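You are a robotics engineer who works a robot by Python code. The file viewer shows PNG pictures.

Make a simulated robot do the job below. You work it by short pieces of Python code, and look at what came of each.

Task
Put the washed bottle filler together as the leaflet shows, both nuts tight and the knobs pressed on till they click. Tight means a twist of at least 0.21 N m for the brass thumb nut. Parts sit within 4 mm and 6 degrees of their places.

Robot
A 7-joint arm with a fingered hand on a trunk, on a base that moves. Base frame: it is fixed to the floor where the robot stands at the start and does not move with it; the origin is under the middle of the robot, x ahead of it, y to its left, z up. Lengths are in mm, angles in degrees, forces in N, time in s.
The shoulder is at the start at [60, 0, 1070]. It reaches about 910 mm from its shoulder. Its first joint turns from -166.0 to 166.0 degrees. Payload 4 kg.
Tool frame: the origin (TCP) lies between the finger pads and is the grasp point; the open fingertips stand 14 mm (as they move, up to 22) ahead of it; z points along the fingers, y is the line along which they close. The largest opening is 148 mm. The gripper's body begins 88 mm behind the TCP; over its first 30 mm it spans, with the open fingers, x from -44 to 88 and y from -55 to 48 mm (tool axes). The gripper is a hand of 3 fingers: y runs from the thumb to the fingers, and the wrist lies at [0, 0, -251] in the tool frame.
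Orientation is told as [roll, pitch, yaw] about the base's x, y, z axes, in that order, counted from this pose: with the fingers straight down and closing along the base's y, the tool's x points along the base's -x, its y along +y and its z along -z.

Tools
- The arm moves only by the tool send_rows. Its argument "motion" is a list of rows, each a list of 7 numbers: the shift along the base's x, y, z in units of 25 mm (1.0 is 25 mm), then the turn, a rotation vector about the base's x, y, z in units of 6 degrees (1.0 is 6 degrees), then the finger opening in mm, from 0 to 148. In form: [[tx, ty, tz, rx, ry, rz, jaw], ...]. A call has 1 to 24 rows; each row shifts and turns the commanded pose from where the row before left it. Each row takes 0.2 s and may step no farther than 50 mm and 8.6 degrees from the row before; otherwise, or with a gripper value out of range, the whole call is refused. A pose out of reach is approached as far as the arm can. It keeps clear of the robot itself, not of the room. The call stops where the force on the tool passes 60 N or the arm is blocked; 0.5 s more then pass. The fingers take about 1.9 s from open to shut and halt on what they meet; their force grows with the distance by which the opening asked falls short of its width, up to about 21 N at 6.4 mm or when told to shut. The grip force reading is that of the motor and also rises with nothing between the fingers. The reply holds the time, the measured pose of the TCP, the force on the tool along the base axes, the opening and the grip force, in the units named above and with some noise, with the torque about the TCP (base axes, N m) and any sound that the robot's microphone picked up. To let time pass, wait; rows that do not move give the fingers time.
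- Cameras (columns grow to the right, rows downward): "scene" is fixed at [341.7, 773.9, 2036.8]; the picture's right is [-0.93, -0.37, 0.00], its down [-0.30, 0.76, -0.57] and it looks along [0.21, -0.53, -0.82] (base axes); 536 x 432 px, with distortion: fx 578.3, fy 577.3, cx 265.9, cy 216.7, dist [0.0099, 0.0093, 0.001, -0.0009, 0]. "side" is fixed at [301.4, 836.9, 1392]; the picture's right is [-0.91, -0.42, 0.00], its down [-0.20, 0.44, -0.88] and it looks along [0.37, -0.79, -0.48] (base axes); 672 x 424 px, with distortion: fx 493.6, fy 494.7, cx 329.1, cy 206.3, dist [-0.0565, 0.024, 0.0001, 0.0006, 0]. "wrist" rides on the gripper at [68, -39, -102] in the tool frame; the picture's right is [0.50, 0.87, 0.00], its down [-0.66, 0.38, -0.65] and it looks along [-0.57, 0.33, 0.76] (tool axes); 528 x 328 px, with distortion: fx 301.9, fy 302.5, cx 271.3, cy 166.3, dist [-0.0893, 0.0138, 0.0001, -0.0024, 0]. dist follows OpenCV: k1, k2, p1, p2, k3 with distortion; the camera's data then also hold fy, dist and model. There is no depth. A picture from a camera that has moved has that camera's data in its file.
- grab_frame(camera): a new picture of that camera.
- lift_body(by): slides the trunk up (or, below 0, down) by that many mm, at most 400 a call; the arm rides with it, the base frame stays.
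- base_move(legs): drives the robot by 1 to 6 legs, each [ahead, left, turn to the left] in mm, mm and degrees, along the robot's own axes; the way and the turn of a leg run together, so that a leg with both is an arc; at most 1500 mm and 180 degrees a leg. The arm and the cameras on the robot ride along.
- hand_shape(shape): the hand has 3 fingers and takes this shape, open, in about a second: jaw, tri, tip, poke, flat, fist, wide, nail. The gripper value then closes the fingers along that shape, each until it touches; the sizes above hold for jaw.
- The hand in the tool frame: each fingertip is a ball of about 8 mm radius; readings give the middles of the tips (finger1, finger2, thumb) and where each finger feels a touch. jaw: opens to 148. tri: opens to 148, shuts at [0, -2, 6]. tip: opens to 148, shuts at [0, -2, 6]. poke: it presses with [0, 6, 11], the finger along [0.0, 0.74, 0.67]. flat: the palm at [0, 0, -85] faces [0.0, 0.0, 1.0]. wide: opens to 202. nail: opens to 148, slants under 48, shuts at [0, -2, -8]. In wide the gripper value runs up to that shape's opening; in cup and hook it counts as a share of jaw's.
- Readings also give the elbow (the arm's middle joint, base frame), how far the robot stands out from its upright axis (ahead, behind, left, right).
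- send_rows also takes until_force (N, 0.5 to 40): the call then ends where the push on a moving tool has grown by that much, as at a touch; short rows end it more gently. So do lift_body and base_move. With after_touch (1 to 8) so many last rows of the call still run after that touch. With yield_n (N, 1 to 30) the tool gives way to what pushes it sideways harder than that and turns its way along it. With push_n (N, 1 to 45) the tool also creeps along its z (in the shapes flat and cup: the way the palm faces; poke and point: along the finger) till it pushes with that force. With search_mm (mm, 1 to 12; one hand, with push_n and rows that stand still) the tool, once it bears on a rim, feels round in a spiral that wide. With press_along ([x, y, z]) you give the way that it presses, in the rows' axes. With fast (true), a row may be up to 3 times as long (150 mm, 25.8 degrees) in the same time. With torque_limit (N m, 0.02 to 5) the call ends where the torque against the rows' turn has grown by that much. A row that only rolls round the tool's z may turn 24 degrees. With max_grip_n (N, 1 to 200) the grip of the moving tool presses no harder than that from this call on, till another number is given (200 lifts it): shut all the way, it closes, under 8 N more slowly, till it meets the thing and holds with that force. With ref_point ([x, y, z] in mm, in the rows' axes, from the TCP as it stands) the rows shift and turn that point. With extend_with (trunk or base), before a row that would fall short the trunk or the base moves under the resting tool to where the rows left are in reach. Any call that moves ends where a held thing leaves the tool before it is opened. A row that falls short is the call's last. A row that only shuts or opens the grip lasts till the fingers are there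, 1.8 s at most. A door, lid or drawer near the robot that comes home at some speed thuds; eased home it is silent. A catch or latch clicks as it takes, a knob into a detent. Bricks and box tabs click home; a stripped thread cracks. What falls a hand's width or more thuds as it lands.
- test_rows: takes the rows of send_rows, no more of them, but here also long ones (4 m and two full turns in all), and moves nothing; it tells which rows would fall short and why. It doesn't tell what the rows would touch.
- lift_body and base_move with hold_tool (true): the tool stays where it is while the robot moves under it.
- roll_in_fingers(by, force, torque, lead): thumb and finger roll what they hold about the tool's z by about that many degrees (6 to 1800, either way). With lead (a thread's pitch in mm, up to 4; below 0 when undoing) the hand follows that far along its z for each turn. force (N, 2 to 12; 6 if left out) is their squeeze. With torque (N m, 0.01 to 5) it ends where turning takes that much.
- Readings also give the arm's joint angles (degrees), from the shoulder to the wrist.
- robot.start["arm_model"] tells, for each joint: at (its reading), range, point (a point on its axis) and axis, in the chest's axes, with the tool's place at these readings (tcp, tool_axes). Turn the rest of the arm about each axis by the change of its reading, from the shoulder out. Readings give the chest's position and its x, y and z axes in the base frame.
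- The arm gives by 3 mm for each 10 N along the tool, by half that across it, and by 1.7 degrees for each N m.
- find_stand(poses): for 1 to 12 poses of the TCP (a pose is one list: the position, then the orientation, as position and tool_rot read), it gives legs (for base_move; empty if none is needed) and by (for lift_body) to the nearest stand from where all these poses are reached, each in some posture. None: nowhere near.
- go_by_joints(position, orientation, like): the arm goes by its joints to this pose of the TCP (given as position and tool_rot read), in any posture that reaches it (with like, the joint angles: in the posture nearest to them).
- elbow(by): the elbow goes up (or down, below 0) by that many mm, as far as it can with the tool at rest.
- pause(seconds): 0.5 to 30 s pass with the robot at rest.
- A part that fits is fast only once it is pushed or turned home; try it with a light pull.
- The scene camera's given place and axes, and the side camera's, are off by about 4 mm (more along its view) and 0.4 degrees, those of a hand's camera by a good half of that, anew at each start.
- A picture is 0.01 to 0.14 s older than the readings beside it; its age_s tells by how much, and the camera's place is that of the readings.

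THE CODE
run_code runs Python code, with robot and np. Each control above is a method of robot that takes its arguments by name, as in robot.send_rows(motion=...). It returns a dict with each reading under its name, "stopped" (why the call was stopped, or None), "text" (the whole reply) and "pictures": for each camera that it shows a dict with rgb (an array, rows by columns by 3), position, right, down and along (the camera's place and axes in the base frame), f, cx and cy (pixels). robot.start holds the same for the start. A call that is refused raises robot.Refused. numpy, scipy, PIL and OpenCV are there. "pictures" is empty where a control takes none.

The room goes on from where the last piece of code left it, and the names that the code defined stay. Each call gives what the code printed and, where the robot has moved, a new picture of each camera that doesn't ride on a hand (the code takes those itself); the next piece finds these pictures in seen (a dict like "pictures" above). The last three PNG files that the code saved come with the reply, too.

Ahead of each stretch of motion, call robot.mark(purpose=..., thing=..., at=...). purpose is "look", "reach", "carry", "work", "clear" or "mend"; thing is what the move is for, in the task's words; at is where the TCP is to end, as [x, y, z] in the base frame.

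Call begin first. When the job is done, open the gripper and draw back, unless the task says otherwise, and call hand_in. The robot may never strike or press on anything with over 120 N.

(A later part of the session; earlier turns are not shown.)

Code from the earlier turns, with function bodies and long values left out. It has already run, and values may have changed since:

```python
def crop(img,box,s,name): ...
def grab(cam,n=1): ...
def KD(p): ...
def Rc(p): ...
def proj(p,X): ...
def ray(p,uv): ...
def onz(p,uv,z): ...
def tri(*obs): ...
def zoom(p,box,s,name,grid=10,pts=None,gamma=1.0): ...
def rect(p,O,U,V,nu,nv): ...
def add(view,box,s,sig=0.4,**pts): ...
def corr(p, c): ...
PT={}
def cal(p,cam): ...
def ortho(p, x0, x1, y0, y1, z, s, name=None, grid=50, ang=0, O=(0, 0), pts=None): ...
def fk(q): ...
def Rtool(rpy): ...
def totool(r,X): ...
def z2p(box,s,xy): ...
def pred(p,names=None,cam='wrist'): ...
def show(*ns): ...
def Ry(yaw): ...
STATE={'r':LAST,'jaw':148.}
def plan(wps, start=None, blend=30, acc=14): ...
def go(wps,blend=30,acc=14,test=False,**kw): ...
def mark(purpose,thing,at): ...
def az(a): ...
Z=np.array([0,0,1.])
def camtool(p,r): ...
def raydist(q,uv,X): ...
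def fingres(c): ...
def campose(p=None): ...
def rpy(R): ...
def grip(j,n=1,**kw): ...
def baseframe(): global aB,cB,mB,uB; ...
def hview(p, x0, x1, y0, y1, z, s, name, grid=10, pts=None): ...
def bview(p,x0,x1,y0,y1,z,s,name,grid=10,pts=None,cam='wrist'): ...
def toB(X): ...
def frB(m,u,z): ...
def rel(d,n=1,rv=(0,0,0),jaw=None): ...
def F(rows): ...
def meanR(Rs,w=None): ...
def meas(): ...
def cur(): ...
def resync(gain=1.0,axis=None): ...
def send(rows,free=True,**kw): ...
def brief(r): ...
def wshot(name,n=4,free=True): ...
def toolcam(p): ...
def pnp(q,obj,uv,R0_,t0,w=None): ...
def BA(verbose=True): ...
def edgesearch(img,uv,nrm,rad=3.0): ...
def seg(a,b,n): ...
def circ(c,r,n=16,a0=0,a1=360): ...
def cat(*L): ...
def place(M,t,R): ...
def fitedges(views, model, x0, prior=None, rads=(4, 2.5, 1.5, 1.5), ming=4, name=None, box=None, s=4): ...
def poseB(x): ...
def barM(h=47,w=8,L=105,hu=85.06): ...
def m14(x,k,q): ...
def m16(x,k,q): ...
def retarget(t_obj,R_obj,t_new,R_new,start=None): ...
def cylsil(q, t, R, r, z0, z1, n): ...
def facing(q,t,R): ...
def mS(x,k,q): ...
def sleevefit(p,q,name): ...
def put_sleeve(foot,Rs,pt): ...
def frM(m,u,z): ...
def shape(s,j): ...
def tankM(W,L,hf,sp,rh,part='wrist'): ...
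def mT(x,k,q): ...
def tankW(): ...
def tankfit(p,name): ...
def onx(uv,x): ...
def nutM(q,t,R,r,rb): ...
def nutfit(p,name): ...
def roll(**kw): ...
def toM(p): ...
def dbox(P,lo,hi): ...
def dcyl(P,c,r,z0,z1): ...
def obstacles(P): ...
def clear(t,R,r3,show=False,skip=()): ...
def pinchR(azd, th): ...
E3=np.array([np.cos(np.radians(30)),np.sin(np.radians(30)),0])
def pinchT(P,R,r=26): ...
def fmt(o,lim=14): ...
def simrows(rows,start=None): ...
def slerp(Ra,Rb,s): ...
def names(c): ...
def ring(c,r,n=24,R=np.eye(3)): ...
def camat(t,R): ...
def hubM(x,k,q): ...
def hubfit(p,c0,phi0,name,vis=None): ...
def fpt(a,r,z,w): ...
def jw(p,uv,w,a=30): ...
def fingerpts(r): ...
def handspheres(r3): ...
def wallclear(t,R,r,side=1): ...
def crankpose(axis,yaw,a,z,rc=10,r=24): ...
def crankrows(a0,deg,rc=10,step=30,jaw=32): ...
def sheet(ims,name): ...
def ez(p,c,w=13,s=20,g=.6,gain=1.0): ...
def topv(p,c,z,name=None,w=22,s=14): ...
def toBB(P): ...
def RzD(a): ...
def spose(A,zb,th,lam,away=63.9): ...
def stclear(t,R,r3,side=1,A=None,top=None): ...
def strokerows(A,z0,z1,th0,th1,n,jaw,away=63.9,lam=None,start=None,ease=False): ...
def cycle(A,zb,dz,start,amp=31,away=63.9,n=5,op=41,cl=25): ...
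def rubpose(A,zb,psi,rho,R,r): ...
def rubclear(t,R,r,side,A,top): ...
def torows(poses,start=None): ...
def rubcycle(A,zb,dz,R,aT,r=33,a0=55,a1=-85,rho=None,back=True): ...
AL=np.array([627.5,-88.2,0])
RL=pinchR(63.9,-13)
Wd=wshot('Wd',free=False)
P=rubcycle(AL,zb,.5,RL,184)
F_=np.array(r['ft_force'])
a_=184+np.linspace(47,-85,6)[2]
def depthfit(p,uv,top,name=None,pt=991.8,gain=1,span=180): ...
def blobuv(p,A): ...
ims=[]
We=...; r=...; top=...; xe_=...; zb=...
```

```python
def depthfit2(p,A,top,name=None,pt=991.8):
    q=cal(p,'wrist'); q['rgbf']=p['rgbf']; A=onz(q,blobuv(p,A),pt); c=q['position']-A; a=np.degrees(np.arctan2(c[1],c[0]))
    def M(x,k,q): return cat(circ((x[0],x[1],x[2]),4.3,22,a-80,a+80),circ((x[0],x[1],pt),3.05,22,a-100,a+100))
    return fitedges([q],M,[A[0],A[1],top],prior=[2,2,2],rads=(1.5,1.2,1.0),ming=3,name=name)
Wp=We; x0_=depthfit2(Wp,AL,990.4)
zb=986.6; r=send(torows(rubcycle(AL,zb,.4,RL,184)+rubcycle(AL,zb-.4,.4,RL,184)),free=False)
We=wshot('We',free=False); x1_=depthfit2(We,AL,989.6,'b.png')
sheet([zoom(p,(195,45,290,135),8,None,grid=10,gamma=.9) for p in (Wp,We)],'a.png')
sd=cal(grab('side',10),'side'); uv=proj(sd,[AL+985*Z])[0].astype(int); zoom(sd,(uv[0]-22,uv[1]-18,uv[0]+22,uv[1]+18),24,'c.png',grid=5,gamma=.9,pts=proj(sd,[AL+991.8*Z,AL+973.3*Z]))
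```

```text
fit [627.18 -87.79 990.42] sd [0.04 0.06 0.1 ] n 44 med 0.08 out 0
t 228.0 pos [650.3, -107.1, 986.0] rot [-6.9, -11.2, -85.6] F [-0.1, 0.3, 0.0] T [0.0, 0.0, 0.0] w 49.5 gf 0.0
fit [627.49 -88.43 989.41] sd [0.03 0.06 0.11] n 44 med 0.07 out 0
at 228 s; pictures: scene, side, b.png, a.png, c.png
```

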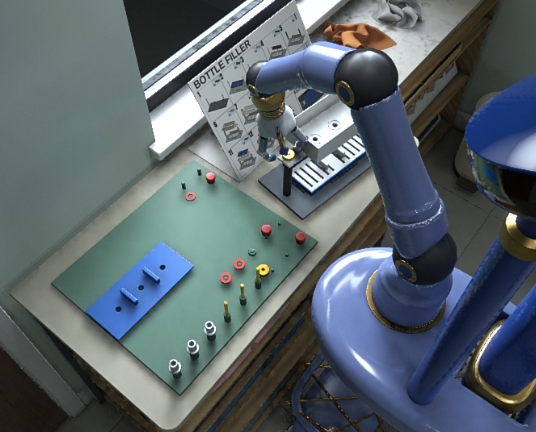

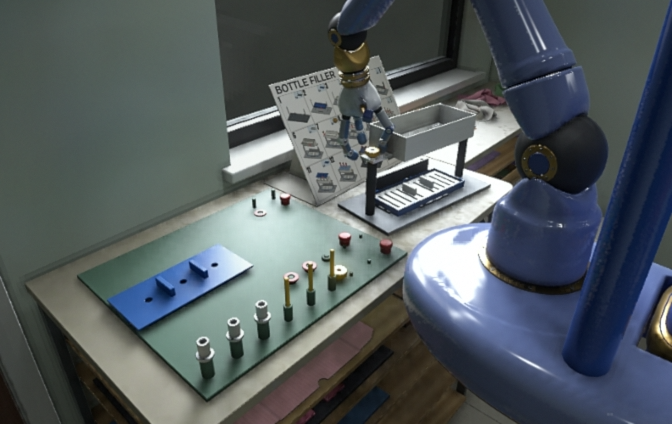

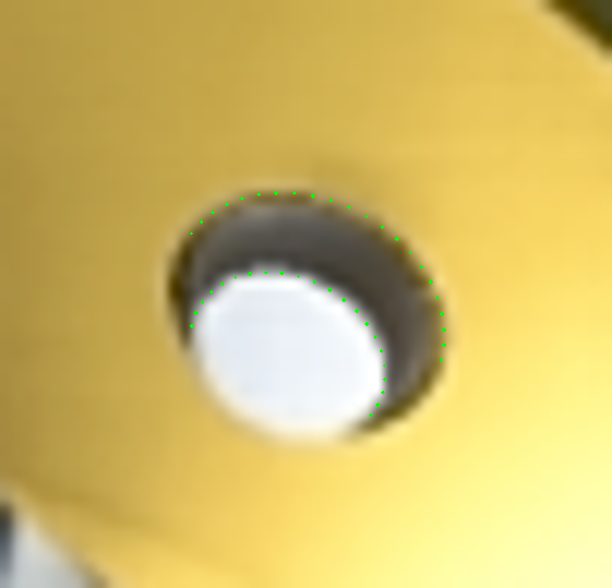

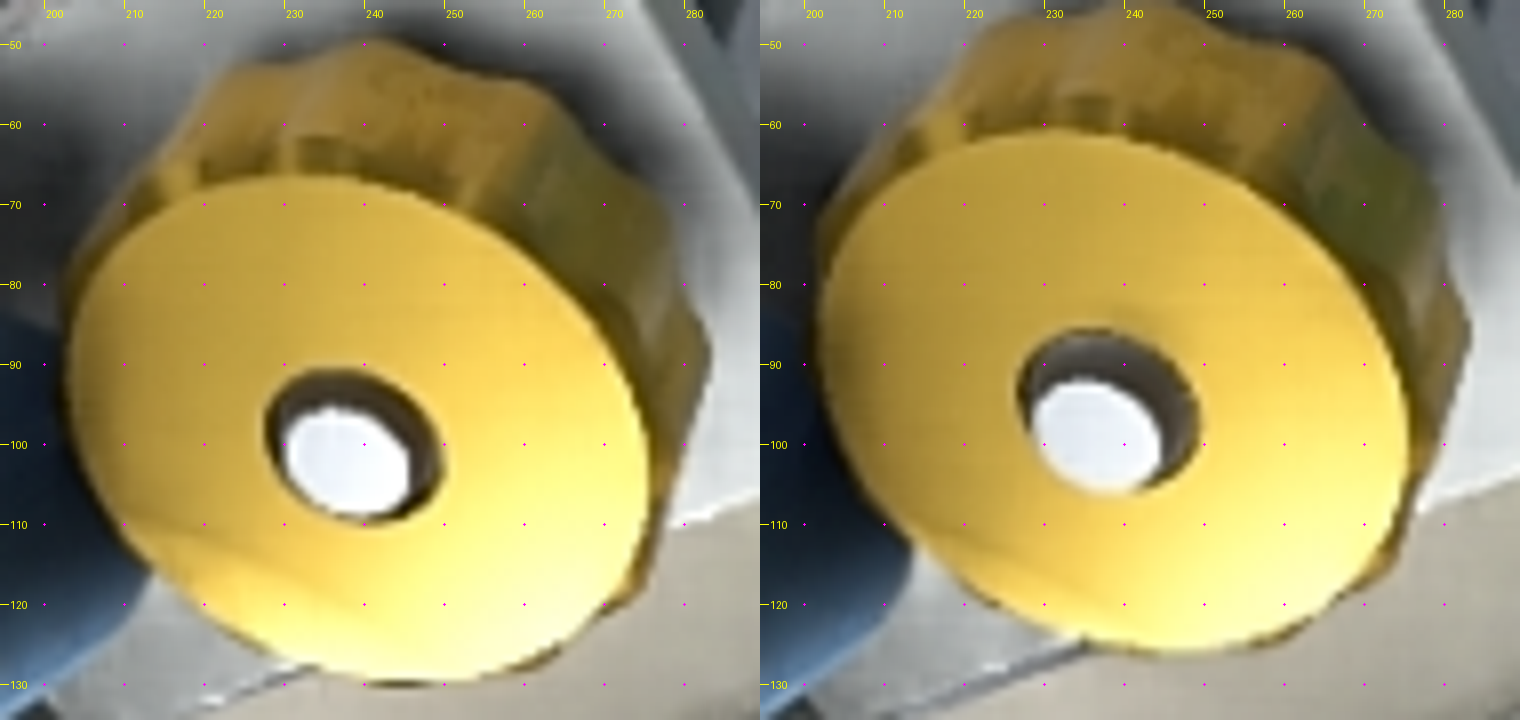

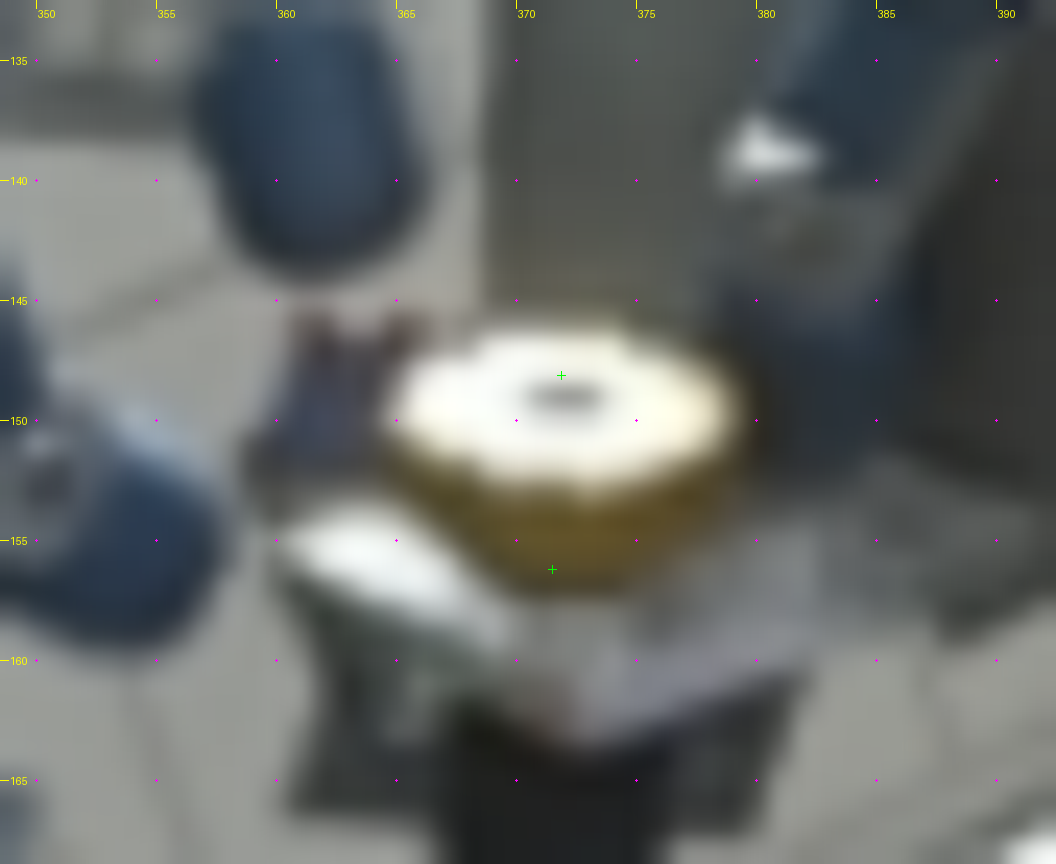

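```python
print(cur()[0],campose(We)[0]); STATE['cp']=(campose(We)[0]*.7+cur()[0]*.3); top=989.41; ims=[zoom(We,(195,45,290,135),5,None,grid=0,gamma=.9)]
for it in range(3):
    zb=max(top-3.3,985.3); r=send(torows(rubcycle(AL,zb,.3,RL,184)),free=False)
    We=wshot('We',free=False); x1_=depthfit2(We,AL,top-.3); ims.append(zoom(We,(195,45,290,135),5,None,grid=0,gamma=.9))
    dz=top-x1_[2]; top=x1_[2]; print('top',round(top,2),'dz',round(dz,2))
    if dz<0.3: break
sheet(ims,'a.png')
```

```text
[ 648.47040848 -105.69520754  987.93452799] [ 649.79660958 -107.57289572  986.35563183]
t 230.8 pos [648.6, -104.8, 988.2] rot [-6.9, -11.2, -85.6] F [-0.1, 0.5, 0.2] T [-0.01, 0.01, 0.01] w 50.7 gf 0.1
fit [627.14 -88.24 989.17] sd [0.04 0.06 0.11] n 44 med 0.06 out 0
top 989.17 dz 0.24
at 231 s; pictures: scene, side, a.png
```

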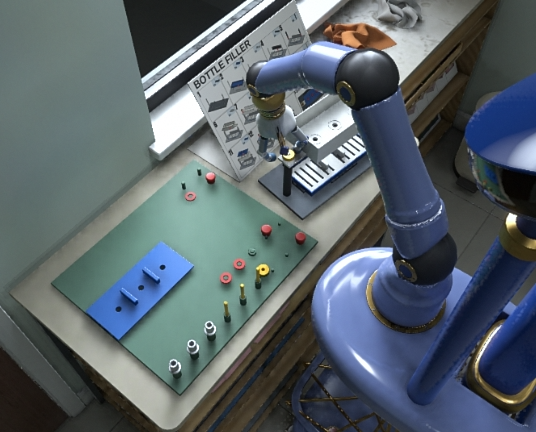

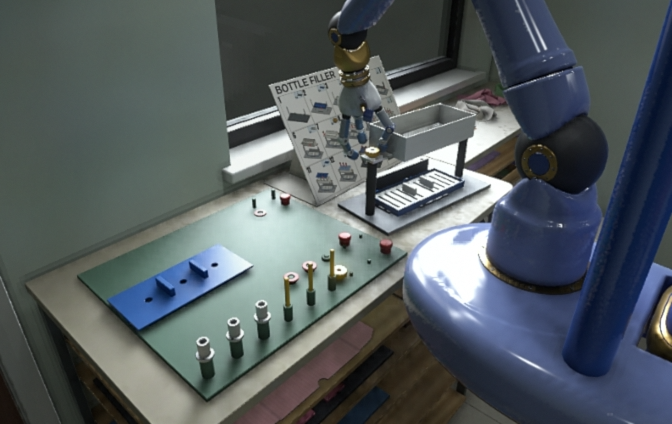

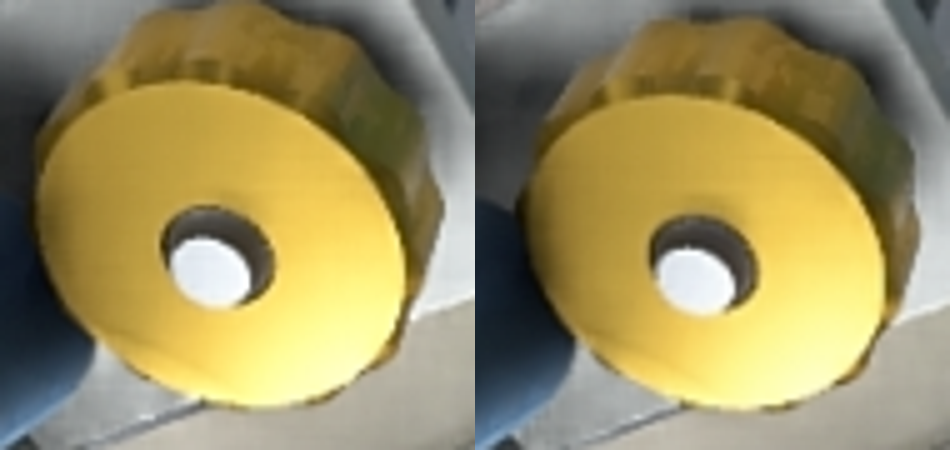

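```python
def gpose(A,zb,th,lam,s=2,away=63.9):
    R=RzD(th)@pinchR(away,-lam); return np.array([A[0],A[1],zb])-R@(np.array([0,0,5.5])-E3*s),R
for lam in (7,9,11):
    print(lam,[(th,stclear(*gpose(AL,985.6,th,lam),[18.5,21.5,21.5]),stclear(*gpose(AL,985.6,th,lam),[25]*3)) for th in (0,14,18,22)])
```

```text
7 [(0, [13.6, 2.1], [12.7, 4.0]), (14, [4.3, 0.8], [3.0, 3.3]), (18, [2.0, 0.3], [0.5, 3.3]), (22, [-0.2, -0.1], [-1.8, 3.3])]
9 [(0, [15.0, 1.6], [14.1, 4.3]), (14, [5.7, 0.2], [4.4, 3.6]), (18, [3.3, -0.4], [1.9, 3.6]), (22, [1.1, -0.9], [-0.4, 3.6])]
11 [(0, [16.4, 1.1], [15.4, 4.4]), (14, [7.1, -0.3], [5.8, 3.7]), (18, [4.7, -0.9], [3.3, 3.3]), (22, [2.4, -1.5], [1.0, 2.8])]
at 231 s; pictures: none, as the robot has not moved
```

```python
AL=np.array([627.3,-88.1,0]); ZG=985.7; LG=8.5
P=[(rubpose(AL,986.3,184+a,rr,RL,33),RL,50) for a,rr in ((36,26.5),(12,28))]
P+=[(*gpose(AL,ZG+.5,3,12,6),48),(*gpose(AL,ZG,10,10,3),42),(*gpose(AL,ZG,15,LG,2),36)]
print([stclear(p,R,[j/2+8]*3,1,AL,989.2) for p,R,j in P])
mark('reach','brass thumb nut',P[-1][0]); r=send(torows(P),free=False)
r=grip(10,2,max_grip_n=18); print(r['text'])
Wa=wshot('Wa',free=False)
def tstroke(A,z,th0,th1,n,lam,away=63.9,jaw=10,s=2): return torows([(*gpose(A,z,th,lam,s,away),jaw) for th in np.linspace(th0,th1,n+1)[1:]])
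mark('work','brass thumb nut',gpose(AL,ZG,-16,LG)[0])
r=send(tstroke(AL,ZG,15,-16,10,LG),free=False,torque_limit=.24); print(r['text'])
Wb=wshot('Wb',free=False); sheet([zoom(p,(205,95,315,195),7,None,grid=10,gamma=.9) for p in (Wa,Wb)],'a.png')
```

```text
[[3.5, 0.1, 4.0], [9.0, 3.5, 5.5], [15.3, 7.2, 6.9], [7.3, 5.1, 5.1], [3.1, 3.7, 2.5]]
t 232.3 pos [628.3, -83.9, 991.2] rot [-4.5, -7.5, -70.8] F [0.9, -1.2, -0.2] T [-0.02, -0.02, -0.02] w 37.9 gf 0.0
   | touch: [-, [-14.9, 6.5, 4.3], -]
t 234.0 pos [628.4, -85.6, 990.4] rot [-4.5, -7.6, -70.9] F [-0.7, 0.0, -0.1] T [-0.01, -0.02, -0.04] w 28.4 gf 12.7
   | mean force: [-0.23, -0.01, 0.19]
   | touch: [[10.6, 6.1, 5.7], [-15.0, 6.7, 4.9], [-1.3, -16.4, 5.7]]
   tips [[15.2, 9.0, 4.9], [-18.7, 11.5, 4.8], [-0.3, -21.3, 4.8]]
t: 234.0
position: [628.4, -85.6, 990.4]
tool_rot: [-4.5, -7.6, -70.9]
ft_force: [-0.7, 0.0, -0.1]
mean force: [-0.23, -0.01, 0.19]
torque: [-0.01, -0.02, -0.04]
grip_width: 28.4
grasp_force: 12.7
shape: tip
fingertips: [[15.2, 9.0, 4.9], [-18.7, 11.5, 4.8], [-0.3, -21.3, 4.8]]
touch: [[10.6, 6.1, 5.7], [-15.0, 6.7, 4.9], [-1.3, -16.4, 5.7]]
joint angles: [14.9, 22.5, 0.1, 111.9, -12.2, 43.3, -41.3]
elbow: [416.6, 85.3, 1439.1]
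joints allow a turn about the tool's z of: [270.0, -170.0]
trunk travel left (down, up): [-577.0, 13.0]
robot x, y, heading: [219.3, 184.6, -16.5]
stands out: [530.0, 335.0, 316.0, 310.0]
chest position: [220.7, 187.1, 1140.9]
chest axes: [[0.9595, -0.2818, -0.0002], [0.2818, 0.9595, 0.0], [0.0002, -0.0001, 1.0]]
t 236.4 pos [628.7, -85.3, 991.4] rot [-4.2, -7.3, -101.9] F [1.0, -2.7, 0.2] T [0.01, -0.02, 0.15] w 28.8 gf 18.2
   | touch: [[12.0, 4.0, 4.1], [-12.4, 8.0, 3.4], [-0.3, -15.6, 5.0]]
t: 236.4
position: [628.7, -85.3, 991.4]
tool_rot: [-4.2, -7.3, -101.9]
ft_force: [1.0, -2.7, 0.2]
torque: [0.01, -0.02, 0.15]
grip_width: 28.8
grasp_force: 18.2
shape: tip
fingertips: [[16.4, 8.1, 4.4], [-17.0, 11.0, 4.1], [-0.3, -21.3, 4.8]]
touch: [[12.0, 4.0, 4.1], [-12.4, 8.0, 3.4], [-0.3, -15.6, 5.0]]
joint angles: [9.9, 25.6, -6.1, 107.0, -7.6, 49.3, -14.6]
elbow: [432.7, 90.8, 1427.8]
joints allow a turn about the tool's z of: [240.0, -200.0]
trunk travel left (down, up): [-577.0, 13.0]
robot x, y, heading: [219.3, 184.6, -16.5]
stands out: [537.0, 335.0, 316.0, 310.0]
chest position: [219.3, 186.2, 1141.9]
chest axes: [[0.9595, -0.2819, -0.0005], [0.2819, 0.9595, 0.0003], [0.0004, -0.0005, 1.0]]
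at 236 s; pictures: scene, side, a.png
```

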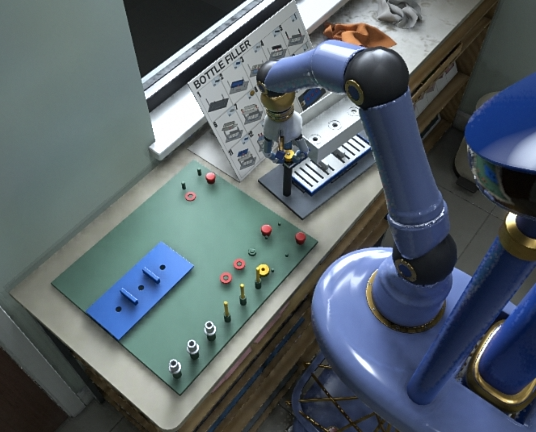

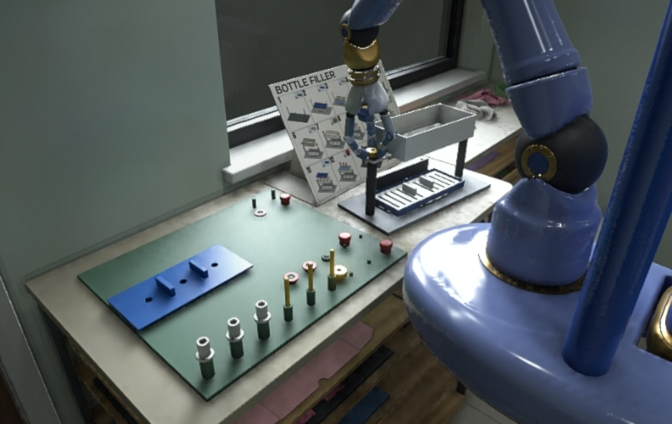

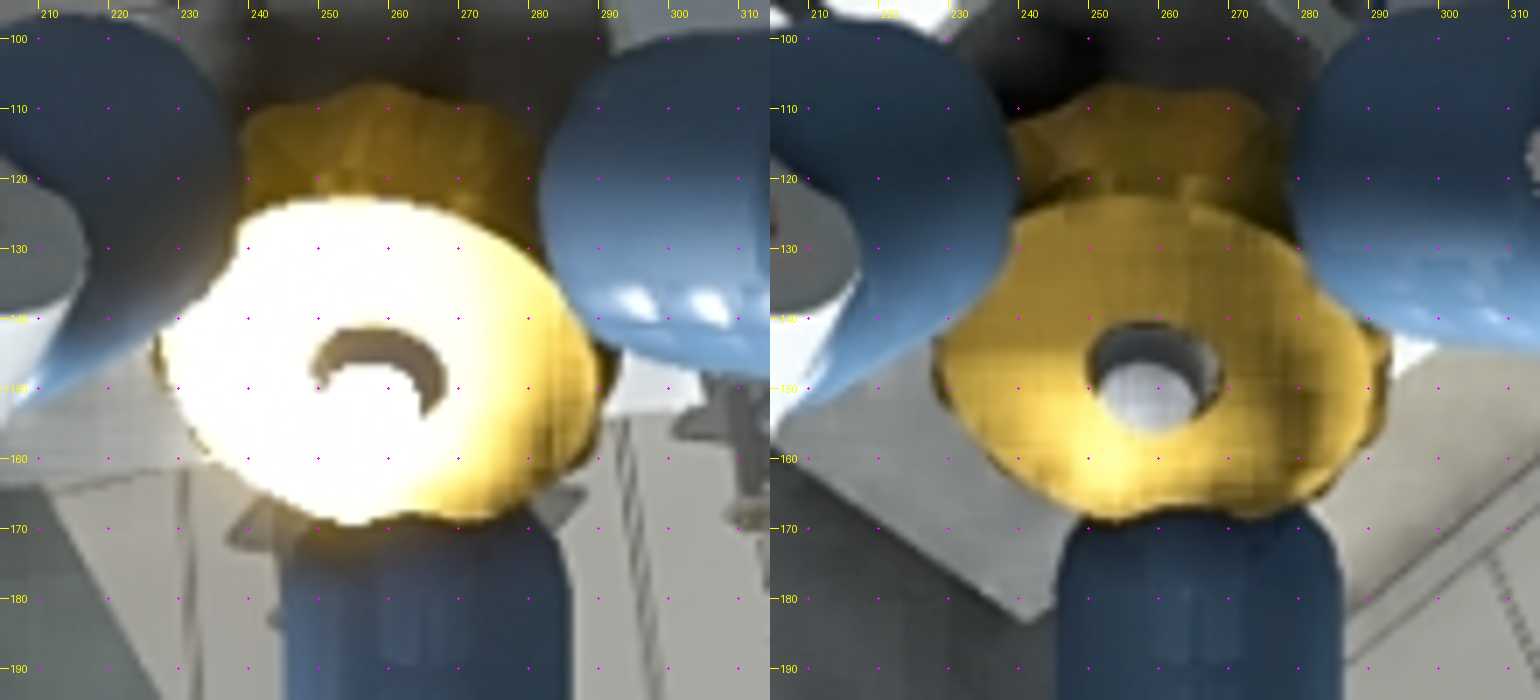

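```python
def axtorque(r,A): 
    d=(np.array(r['position'])-A)/1000; F_=r['ft_force']; return r['torque'][2]+d[0]*F_[1]-d[1]*F_[0]
r=send([[0,0,0,0,0,0,36]]+tstroke(AL,ZG,-16,15,4,LG,jaw=36)+[[0,0,0,0,0,0,10]]*3,free=False); print(r['grasp_force'])
r=send(tstroke(AL,ZG,15,-16,10,LG),free=False,torque_limit=.27); print(r['text']); print('axis torque',axtorque(r,AL))
Wb=wshot('Wb',free=False); zoom(Wb,(205,95,315,195),7,'a.png',grid=10,gamma=.9)
```

```text
t 239.5 pos [627.7, -85.3, 991.3] rot [-4.4, -7.3, -71.2] F [-0.8, -1.2, 0.9] T [0.01, 0.01, 0.0] w 28.5 gf 12.7
   | mean force: [-0.35, -1.38, 0.13]
   | touch: [[10.9, 5.8, 5.1], [-12.5, 8.2, 5.5], [-0.7, -15.2, 5.2]]
12.7
t 244.3 pos [628.9, -86.4, 991.6] rot [-4.3, -7.5, -99.1] F [-0.4, -1.9, 0.7] T [0.08, 0.01, 0.26] w 28.9 gf 17.7
   | touch: [[10.7, 7.0, 5.3], [-14.0, 6.8, 4.2], [0.2, -16.3, 4.1]]
   | stopped in row 10: the torque grew by the amount asked; the commanded pose is now the measured one
t: 244.3
position: [628.9, -86.4, 991.6]
tool_rot: [-4.3, -7.5, -99.1]
ft_force: [-0.4, -1.9, 0.7]
torque: [0.08, 0.01, 0.26]
grip_width: 28.9
grasp_force: 17.7
shape: tip
fingertips: [[16.0, 9.0, 4.9], [-17.8, 9.6, 5.0], [-0.3, -21.3, 4.8]]
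touch: [[10.7, 7.0, 5.3], [-14.0, 6.8, 4.2], [0.2, -16.3, 4.1]]
joint angles: [10.2, 25.3, -5.6, 107.4, -8.2, 48.8, -16.8]
elbow: [432.2, 88.7, 1430.6]
joints allow a turn about the tool's z of: [250.0, -200.0]
trunk travel left (down, up): [-577.0, 13.0]
robot x, y, heading: [219.2, 184.7, -16.5]
stands out: [535.0, 335.0, 316.0, 310.0]
chest position: [218.9, 186.4, 1142.0]
chest axes: [[0.9595, -0.2817, -0.0001], [0.2817, 0.9595, 0.0002], [0.0001, -0.0002, 1.0]]
stopped in row 10: the torque grew by the amount asked; the commanded pose is now the measured one
axis torque 0.25764
at 244 s; pictures: scene, side, a.png
```

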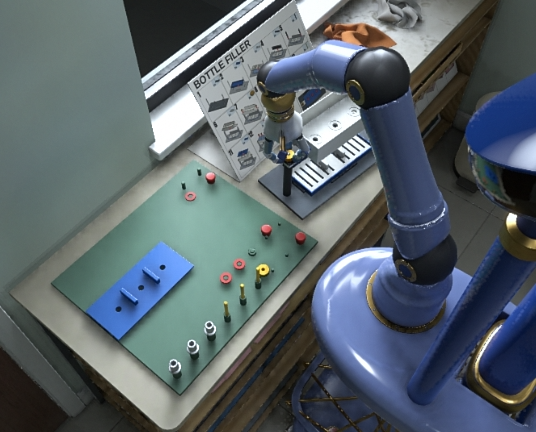

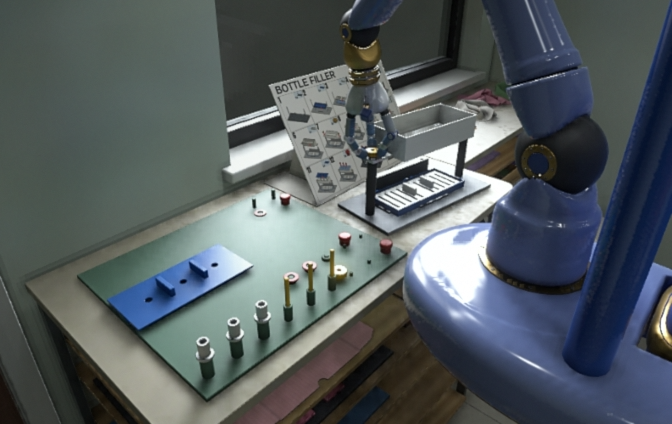

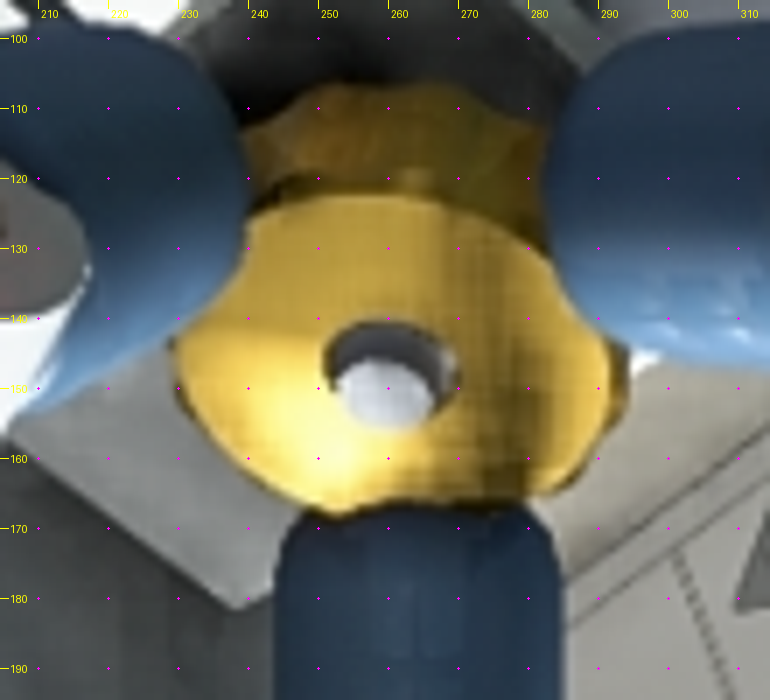

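```python
r=send(rel([0,0,0],3,rv=(0,0,-5))+rel([0,0,0],1),free=False); print(r['text']); print('axis torque',axtorque(r,AL))
Wc=wshot('Wc',free=False); sheet([zoom(p,(205,95,315,195),7,None,grid=10,gamma=.9) for p in (Wb,Wc)],'a.png')
sc=cal(grab('scene',8),'scene'); sd=cal(grab('side',8),'side')
pts=[PT[k] for k in ('nutB','rod1','rod2','rod3','ringA','ringB','knobA','knobB')]
uv=proj(sc,[PT['nutB']])[0].astype(int); zoom(sc,(uv[0]-50,uv[1]-50,uv[0]+50,uv[1]+50),9,'b.png',grid=10,pts=proj(sc,pts))
```

```text
t 245.1 pos [628.8, -86.4, 991.8] rot [-4.0, -7.5, -104.0] F [1.2, -1.7, 1.4] T [0.06, -0.02, 0.29] w 28.9 gf 17.8
   | touch: [[10.9, 6.8, 4.1], [-14.0, 6.6, 4.0], [0.1, -16.0, 4.2]]
t: 245.1
position: [628.8, -86.4, 991.8]
tool_rot: [-4.0, -7.5, -104.0]
ft_force: [1.2, -1.7, 1.4]
torque: [0.06, -0.02, 0.29]
grip_width: 28.9
grasp_force: 17.8
shape: tip
fingertips: [[16.0, 9.0, 4.9], [-17.8, 9.6, 5.0], [0.0, -20.0, 5.3]]
touch: [[10.9, 6.8, 4.1], [-14.0, 6.6, 4.0], [0.1, -16.0, 4.2]]
joint angles: [9.5, 25.6, -6.6, 107.1, -7.4, 49.3, -12.7]
elbow: [437.0, 86.9, 1432.6]
joints allow a turn about the tool's z of: [240.0, -200.0]
trunk travel left (down, up): [-577.0, 13.0]
robot x, y, heading: [219.3, 184.7, -16.5]
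stands out: [537.0, 335.0, 316.0, 310.0]
chest position: [219.0, 186.5, 1142.0]
chest axes: [[0.9595, -0.2818, -0.0002], [0.2818, 0.9595, 0.0001], [0.0002, -0.0001, 1.0]]
axis torque 0.28541
at 245 s; pictures: scene, side, a.png, b.png
```

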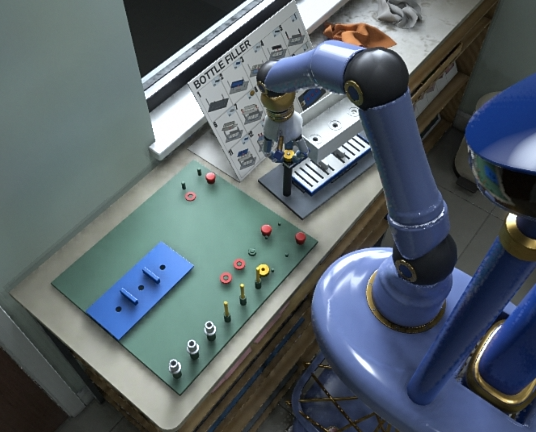

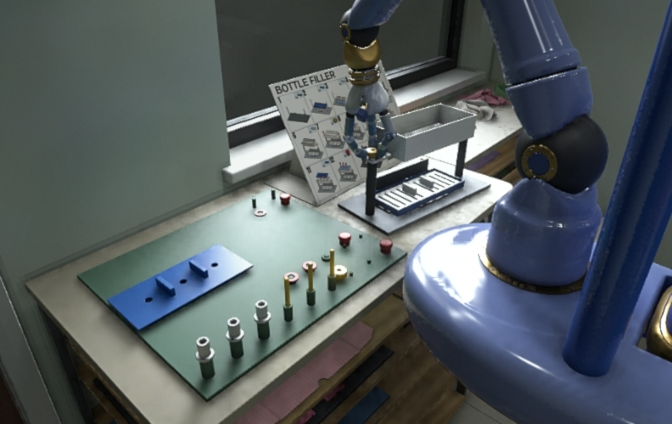

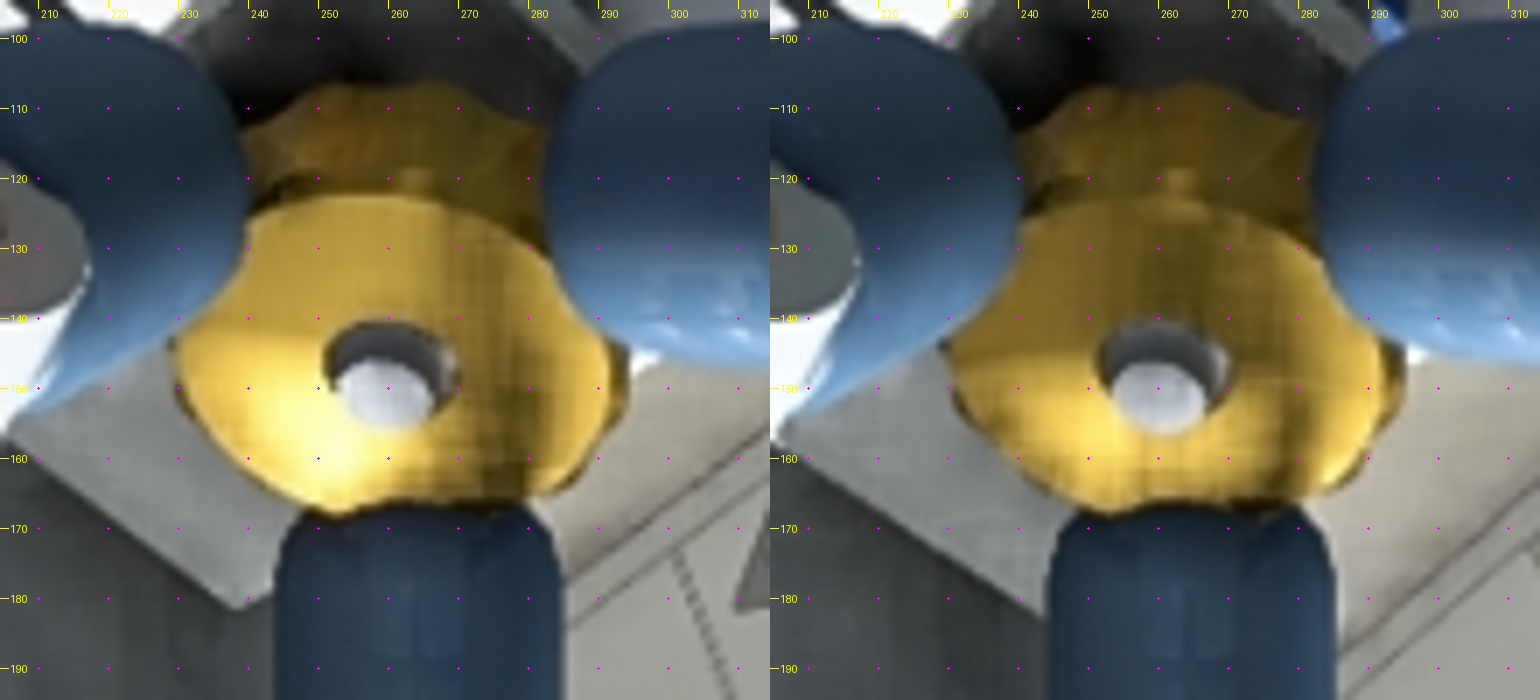

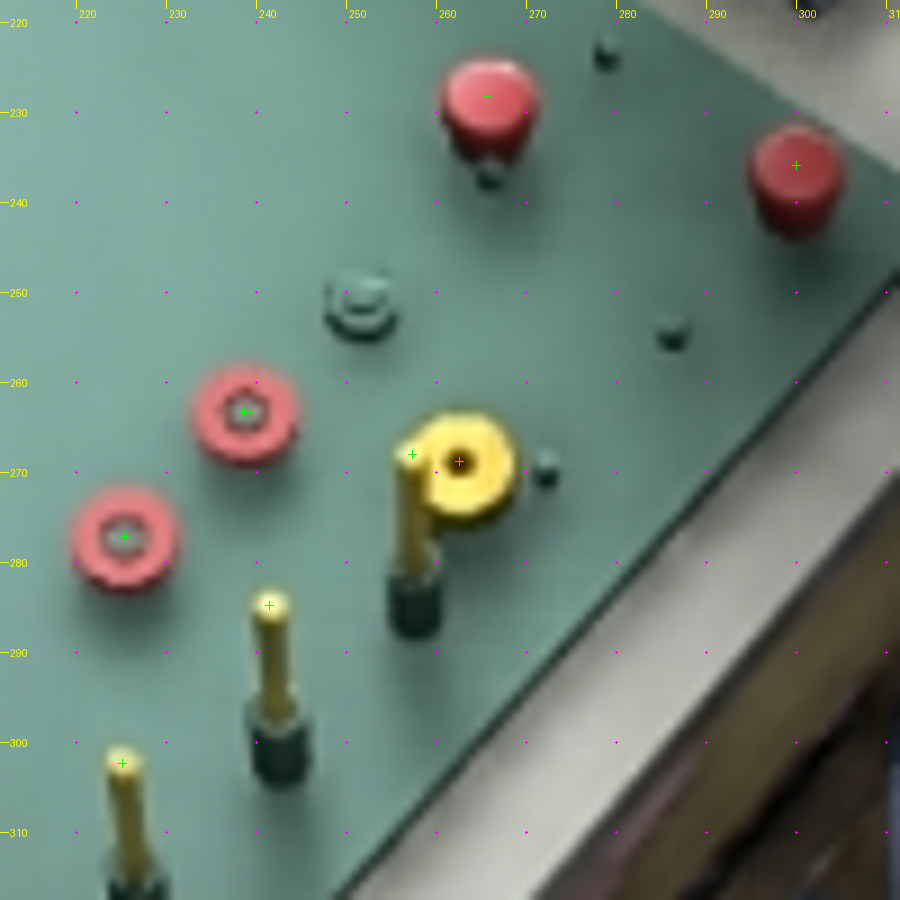

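```python
resync(.5); pa,Ra=cur(); nB=PT['nutB'].copy(); hov=np.r_[nB[:2],872]
mark('clear','brass thumb nut',pa+40*Z+15*uB)
rows=[[0,0,0,0,0,0,36]]; STATE['jaw']=36
wps=[(pa+22*Z+3*uB,RzD(8)@Ra,36,14),(pa+35*Z+60*uB,None,40,40),(np.r_[nB[:2],985],-115,44,45),(hov,-115,44,32)]
rows+=plan(wps,blend=[8,30,50]); print(len(rows),[stclear(p,R,[j/2+8]*3,1,AL,989.2) for p,R,j in simrows(rows)[:6]])
mark('reach','brass thumb nut',hov); r=send(rows)
W60=wshot('W60'); c60=cal(W60,'wrist'); zoom(c60,(165,35,365,215),5,'a.png',grid=10,gamma=.8,pts=proj(c60,ring(nB,4.3,8)))
```

```text
13 [[0.6, 4.3, 2.8], [3.9, 9.7, 3.5], [10.9, 21.5, 11.9], [46.3, 34.9, 21.8], [81.3, 50.9, 42.9], [108.1, 71.1, 64.8]]
t 249.0 pos [596.9, 150.0, 869.0] rot [-0.2, -0.1, -115.8] F [-0.1, 0.1, -0.5] T [-0.01, -0.02, 0.0] w 44.4 gf 0.0
   track err [-0.4 -0.1 -2.3] [-0.17 -0.1  -0.72]
at 249 s; pictures: scene, side, a.png
```

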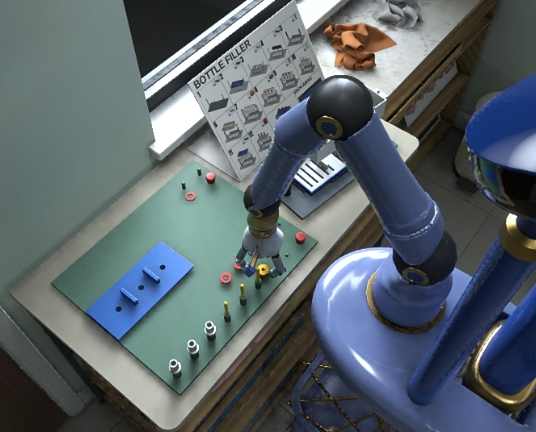

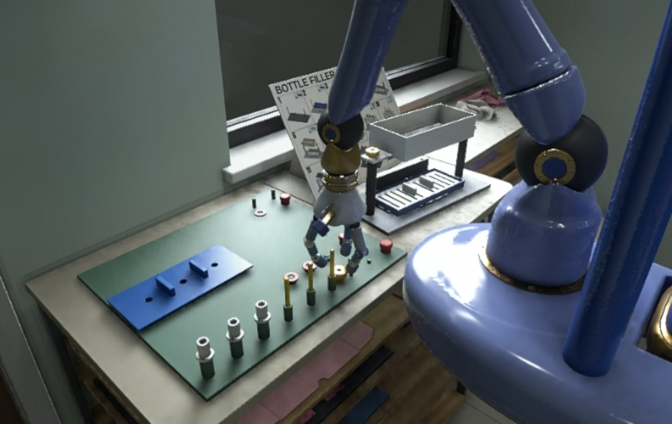

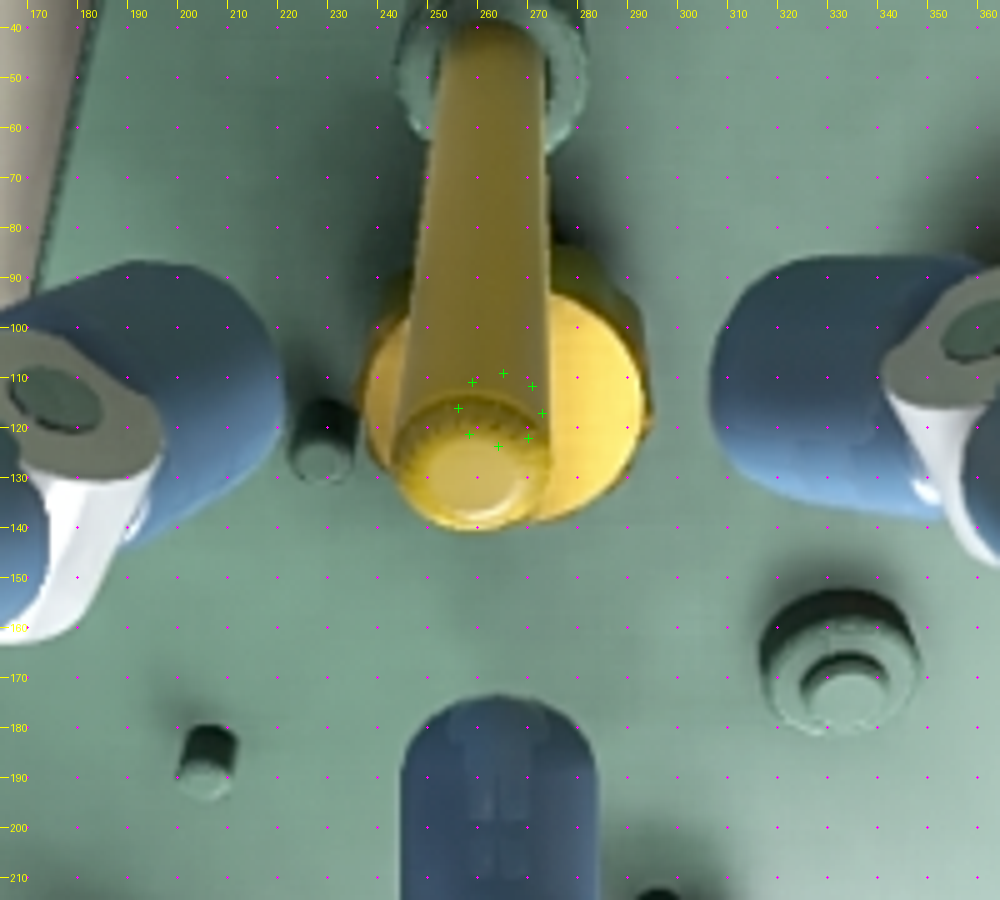

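```python
nB2=onz(c60,[265.3,115.8],844.3); d=np.r_[nB2[:2],845.8]-campose(W60)[0]; print(nB2,d)
pa,Ra=cur(); mark('reach','brass thumb nut',pa+d)
r=send(plan([(pa+d,None,44,14)],acc=9)+[[0,0,0,0,0,0,14]]*2,max_grip_n=9); print(r['text'])
AR=np.array([486.5,-375.5,0]); RR_=pinchR(243.9,-13)
P=[(cur()[0]+200*Z,cur()[1],14),(AR+1050*Z,Ry(-190),14),(AR+1050*Z,Ry(-266),14)]+rubcycle(AR,986,.5,RR_,4)+[(*gpose(AR,985.7,th,8.5,2,243.9),14) for th in (16,-16)]
print(robot.test_rows(motion=F(torows(P)))['text'])
sh=np.array([277,170,1142.]); print([round(np.linalg.norm(p-251*R[:,2]-sh)) for p,R,j in P])
```

```text
[597.71566249 150.27705263 844.3       ] [  0.58900842   0.71913005 -24.44293071]
t 250.8 pos [599.2, 151.2, 846.1] rot [-0.2, -0.1, -115.8] F [0.0, -0.4, -0.1] T [0.0, 0.0, -0.02] w 28.1 gf 7.1
   | mean force: [0.07, -0.3, -0.24]
   | touch: [[12.2, 6.8, 4.8], [-13.2, 5.9, 5.4], [0.8, -14.9, 5.2]]
   track err [ 1.   0.4 -0.5] [-0.16 -0.01 -0.54]
t: 250.8
position: [599.2, 151.2, 846.1]
tool_rot: [-0.2, -0.1, -115.8]
ft_force: [0.0, -0.4, -0.1]
mean force: [0.07, -0.3, -0.24]
torque: [0.0, 0.0, -0.02]
grip_width: 28.1
grasp_force: 7.1
shape: tip
fingertips: [[17.2, 10.7, 6.1], [-18.1, 9.4, 4.9], [0.0, -21.3, 5.6]]
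touch: [[12.2, 6.8, 4.8], [-13.2, 5.9, 5.4], [0.8, -14.9, 5.2]]
joint angles: [-12.4, 33.0, 0.7, 133.9, -1.5, 13.3, 23.7]
elbow: [488.9, 154.4, 1404.9]
joints allow a turn about the tool's z of: [210.0, -260.0]
trunk travel left (down, up): [-577.0, 13.0]
robot x, y, heading: [219.3, 184.6, -16.5]
stands out: [424.0, 335.0, 317.0, 310.0]
chest position: [219.0, 186.7, 1142.0]
chest axes: [[0.9595, -0.2818, -0.0001], [0.2818, 0.9595, -0.0001], [0.0001, 0.0001, 1.0]]
every row is in reach
fingertips at the last pose, as now bent (base frame): [[471.0, -390.0, 983.0], [479.0, -356.0, 987.0], [505.0, -381.0, 987.0]]
[358, 606, 606, 615, 622, 630, 636, 640, 641, 650, 649, 642, 630, 618, 608, 626, 611]
at 251 s; pictures: scene, side
```

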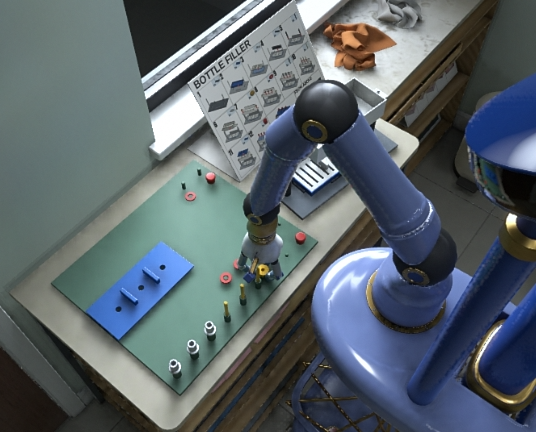

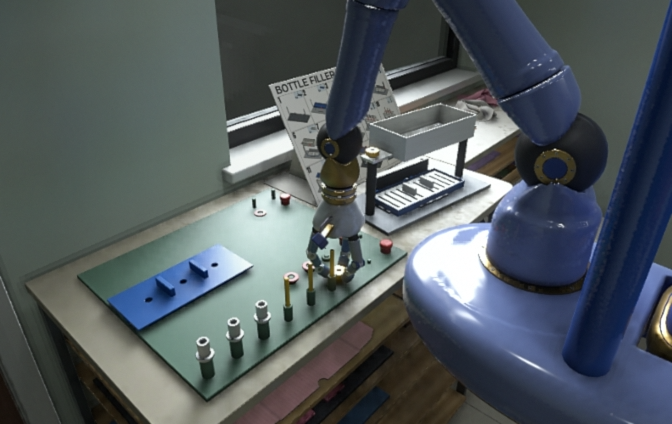

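```python
pa,Ra=cur(); hov=AR+1043*Z
wps=[(pa+110*Z,None,None,30),(np.array([572,10,1068]),-165,None,46),(np.array([497,-335,1064]),-250,None,46),(hov,-257,None,25)]
rows=plan(wps,blend=[25,70,30]); print(len(rows))
def tankclear(t,R,r):
    S,L=handspheres([r]*3); B=toBB(t+S[:,:3]@R.T); return round(float((dbox(B,(-55.2,-120.2,960),(54.2,119.2,1023))-S[:,3]).min()),1)
print([tankclear(p,R,21) for p,R,j in simrows(rows)])
mark('carry','brass thumb nut',hov); r=send(rows); print(r['joint angles'])
W61=wshot('W61'); c61=cal(W61,'wrist'); nt,nR=nutfit(W61,'a.png')
zoom(c61,(235,55,295,125),14,'b.png',grid=5,gamma=.9,pts=proj(c61,np.r_[ring(AR+991.8*Z,3.05,8),[AR+973.3*Z]]))
zoom(c61,(0,0,528,328),2.5,'c.png',grid=0,gamma=.9)
```

```text
24
[201.6, 196.0, 194.0, 191.2, 178.4, 155.6, 134.8, 118.6, 106.4, 91.7, 77.4, 57.9, 35.0, 28.2, 27.8, 27.5, 27.1, 26.7, 26.3, 26.0, 25.0, 19.8, 15.6, 22.0]
t 256.1 pos [485.3, -374.5, 1043.4] rot [-0.1, -0.1, 102.8] F [0.5, -0.8, 0.8] T [0.02, -0.02, -0.02] w 29.2 gf 9.0
   | touch: [[11.8, 7.4, 5.4], [-13.0, 5.8, 4.8], [0.6, -15.5, 4.7]]
   track err [-1.1 -0.4  1. ] [-0.14 -0.02 -0.2 ]
[36.1, 48.5, -33.1, 62.2, 25.2, 75.8, 84.8]
fit [ 486.13 -376.04 1043.12   -1.93    0.12] sd [0.34 0.42 0.7  0.75 0.74] n 43 med 0.18 out 0
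top-tcp [ 0.44 -0.26 -0.68]
at 256 s; pictures: scene, side, a.png, b.png, c.png
```

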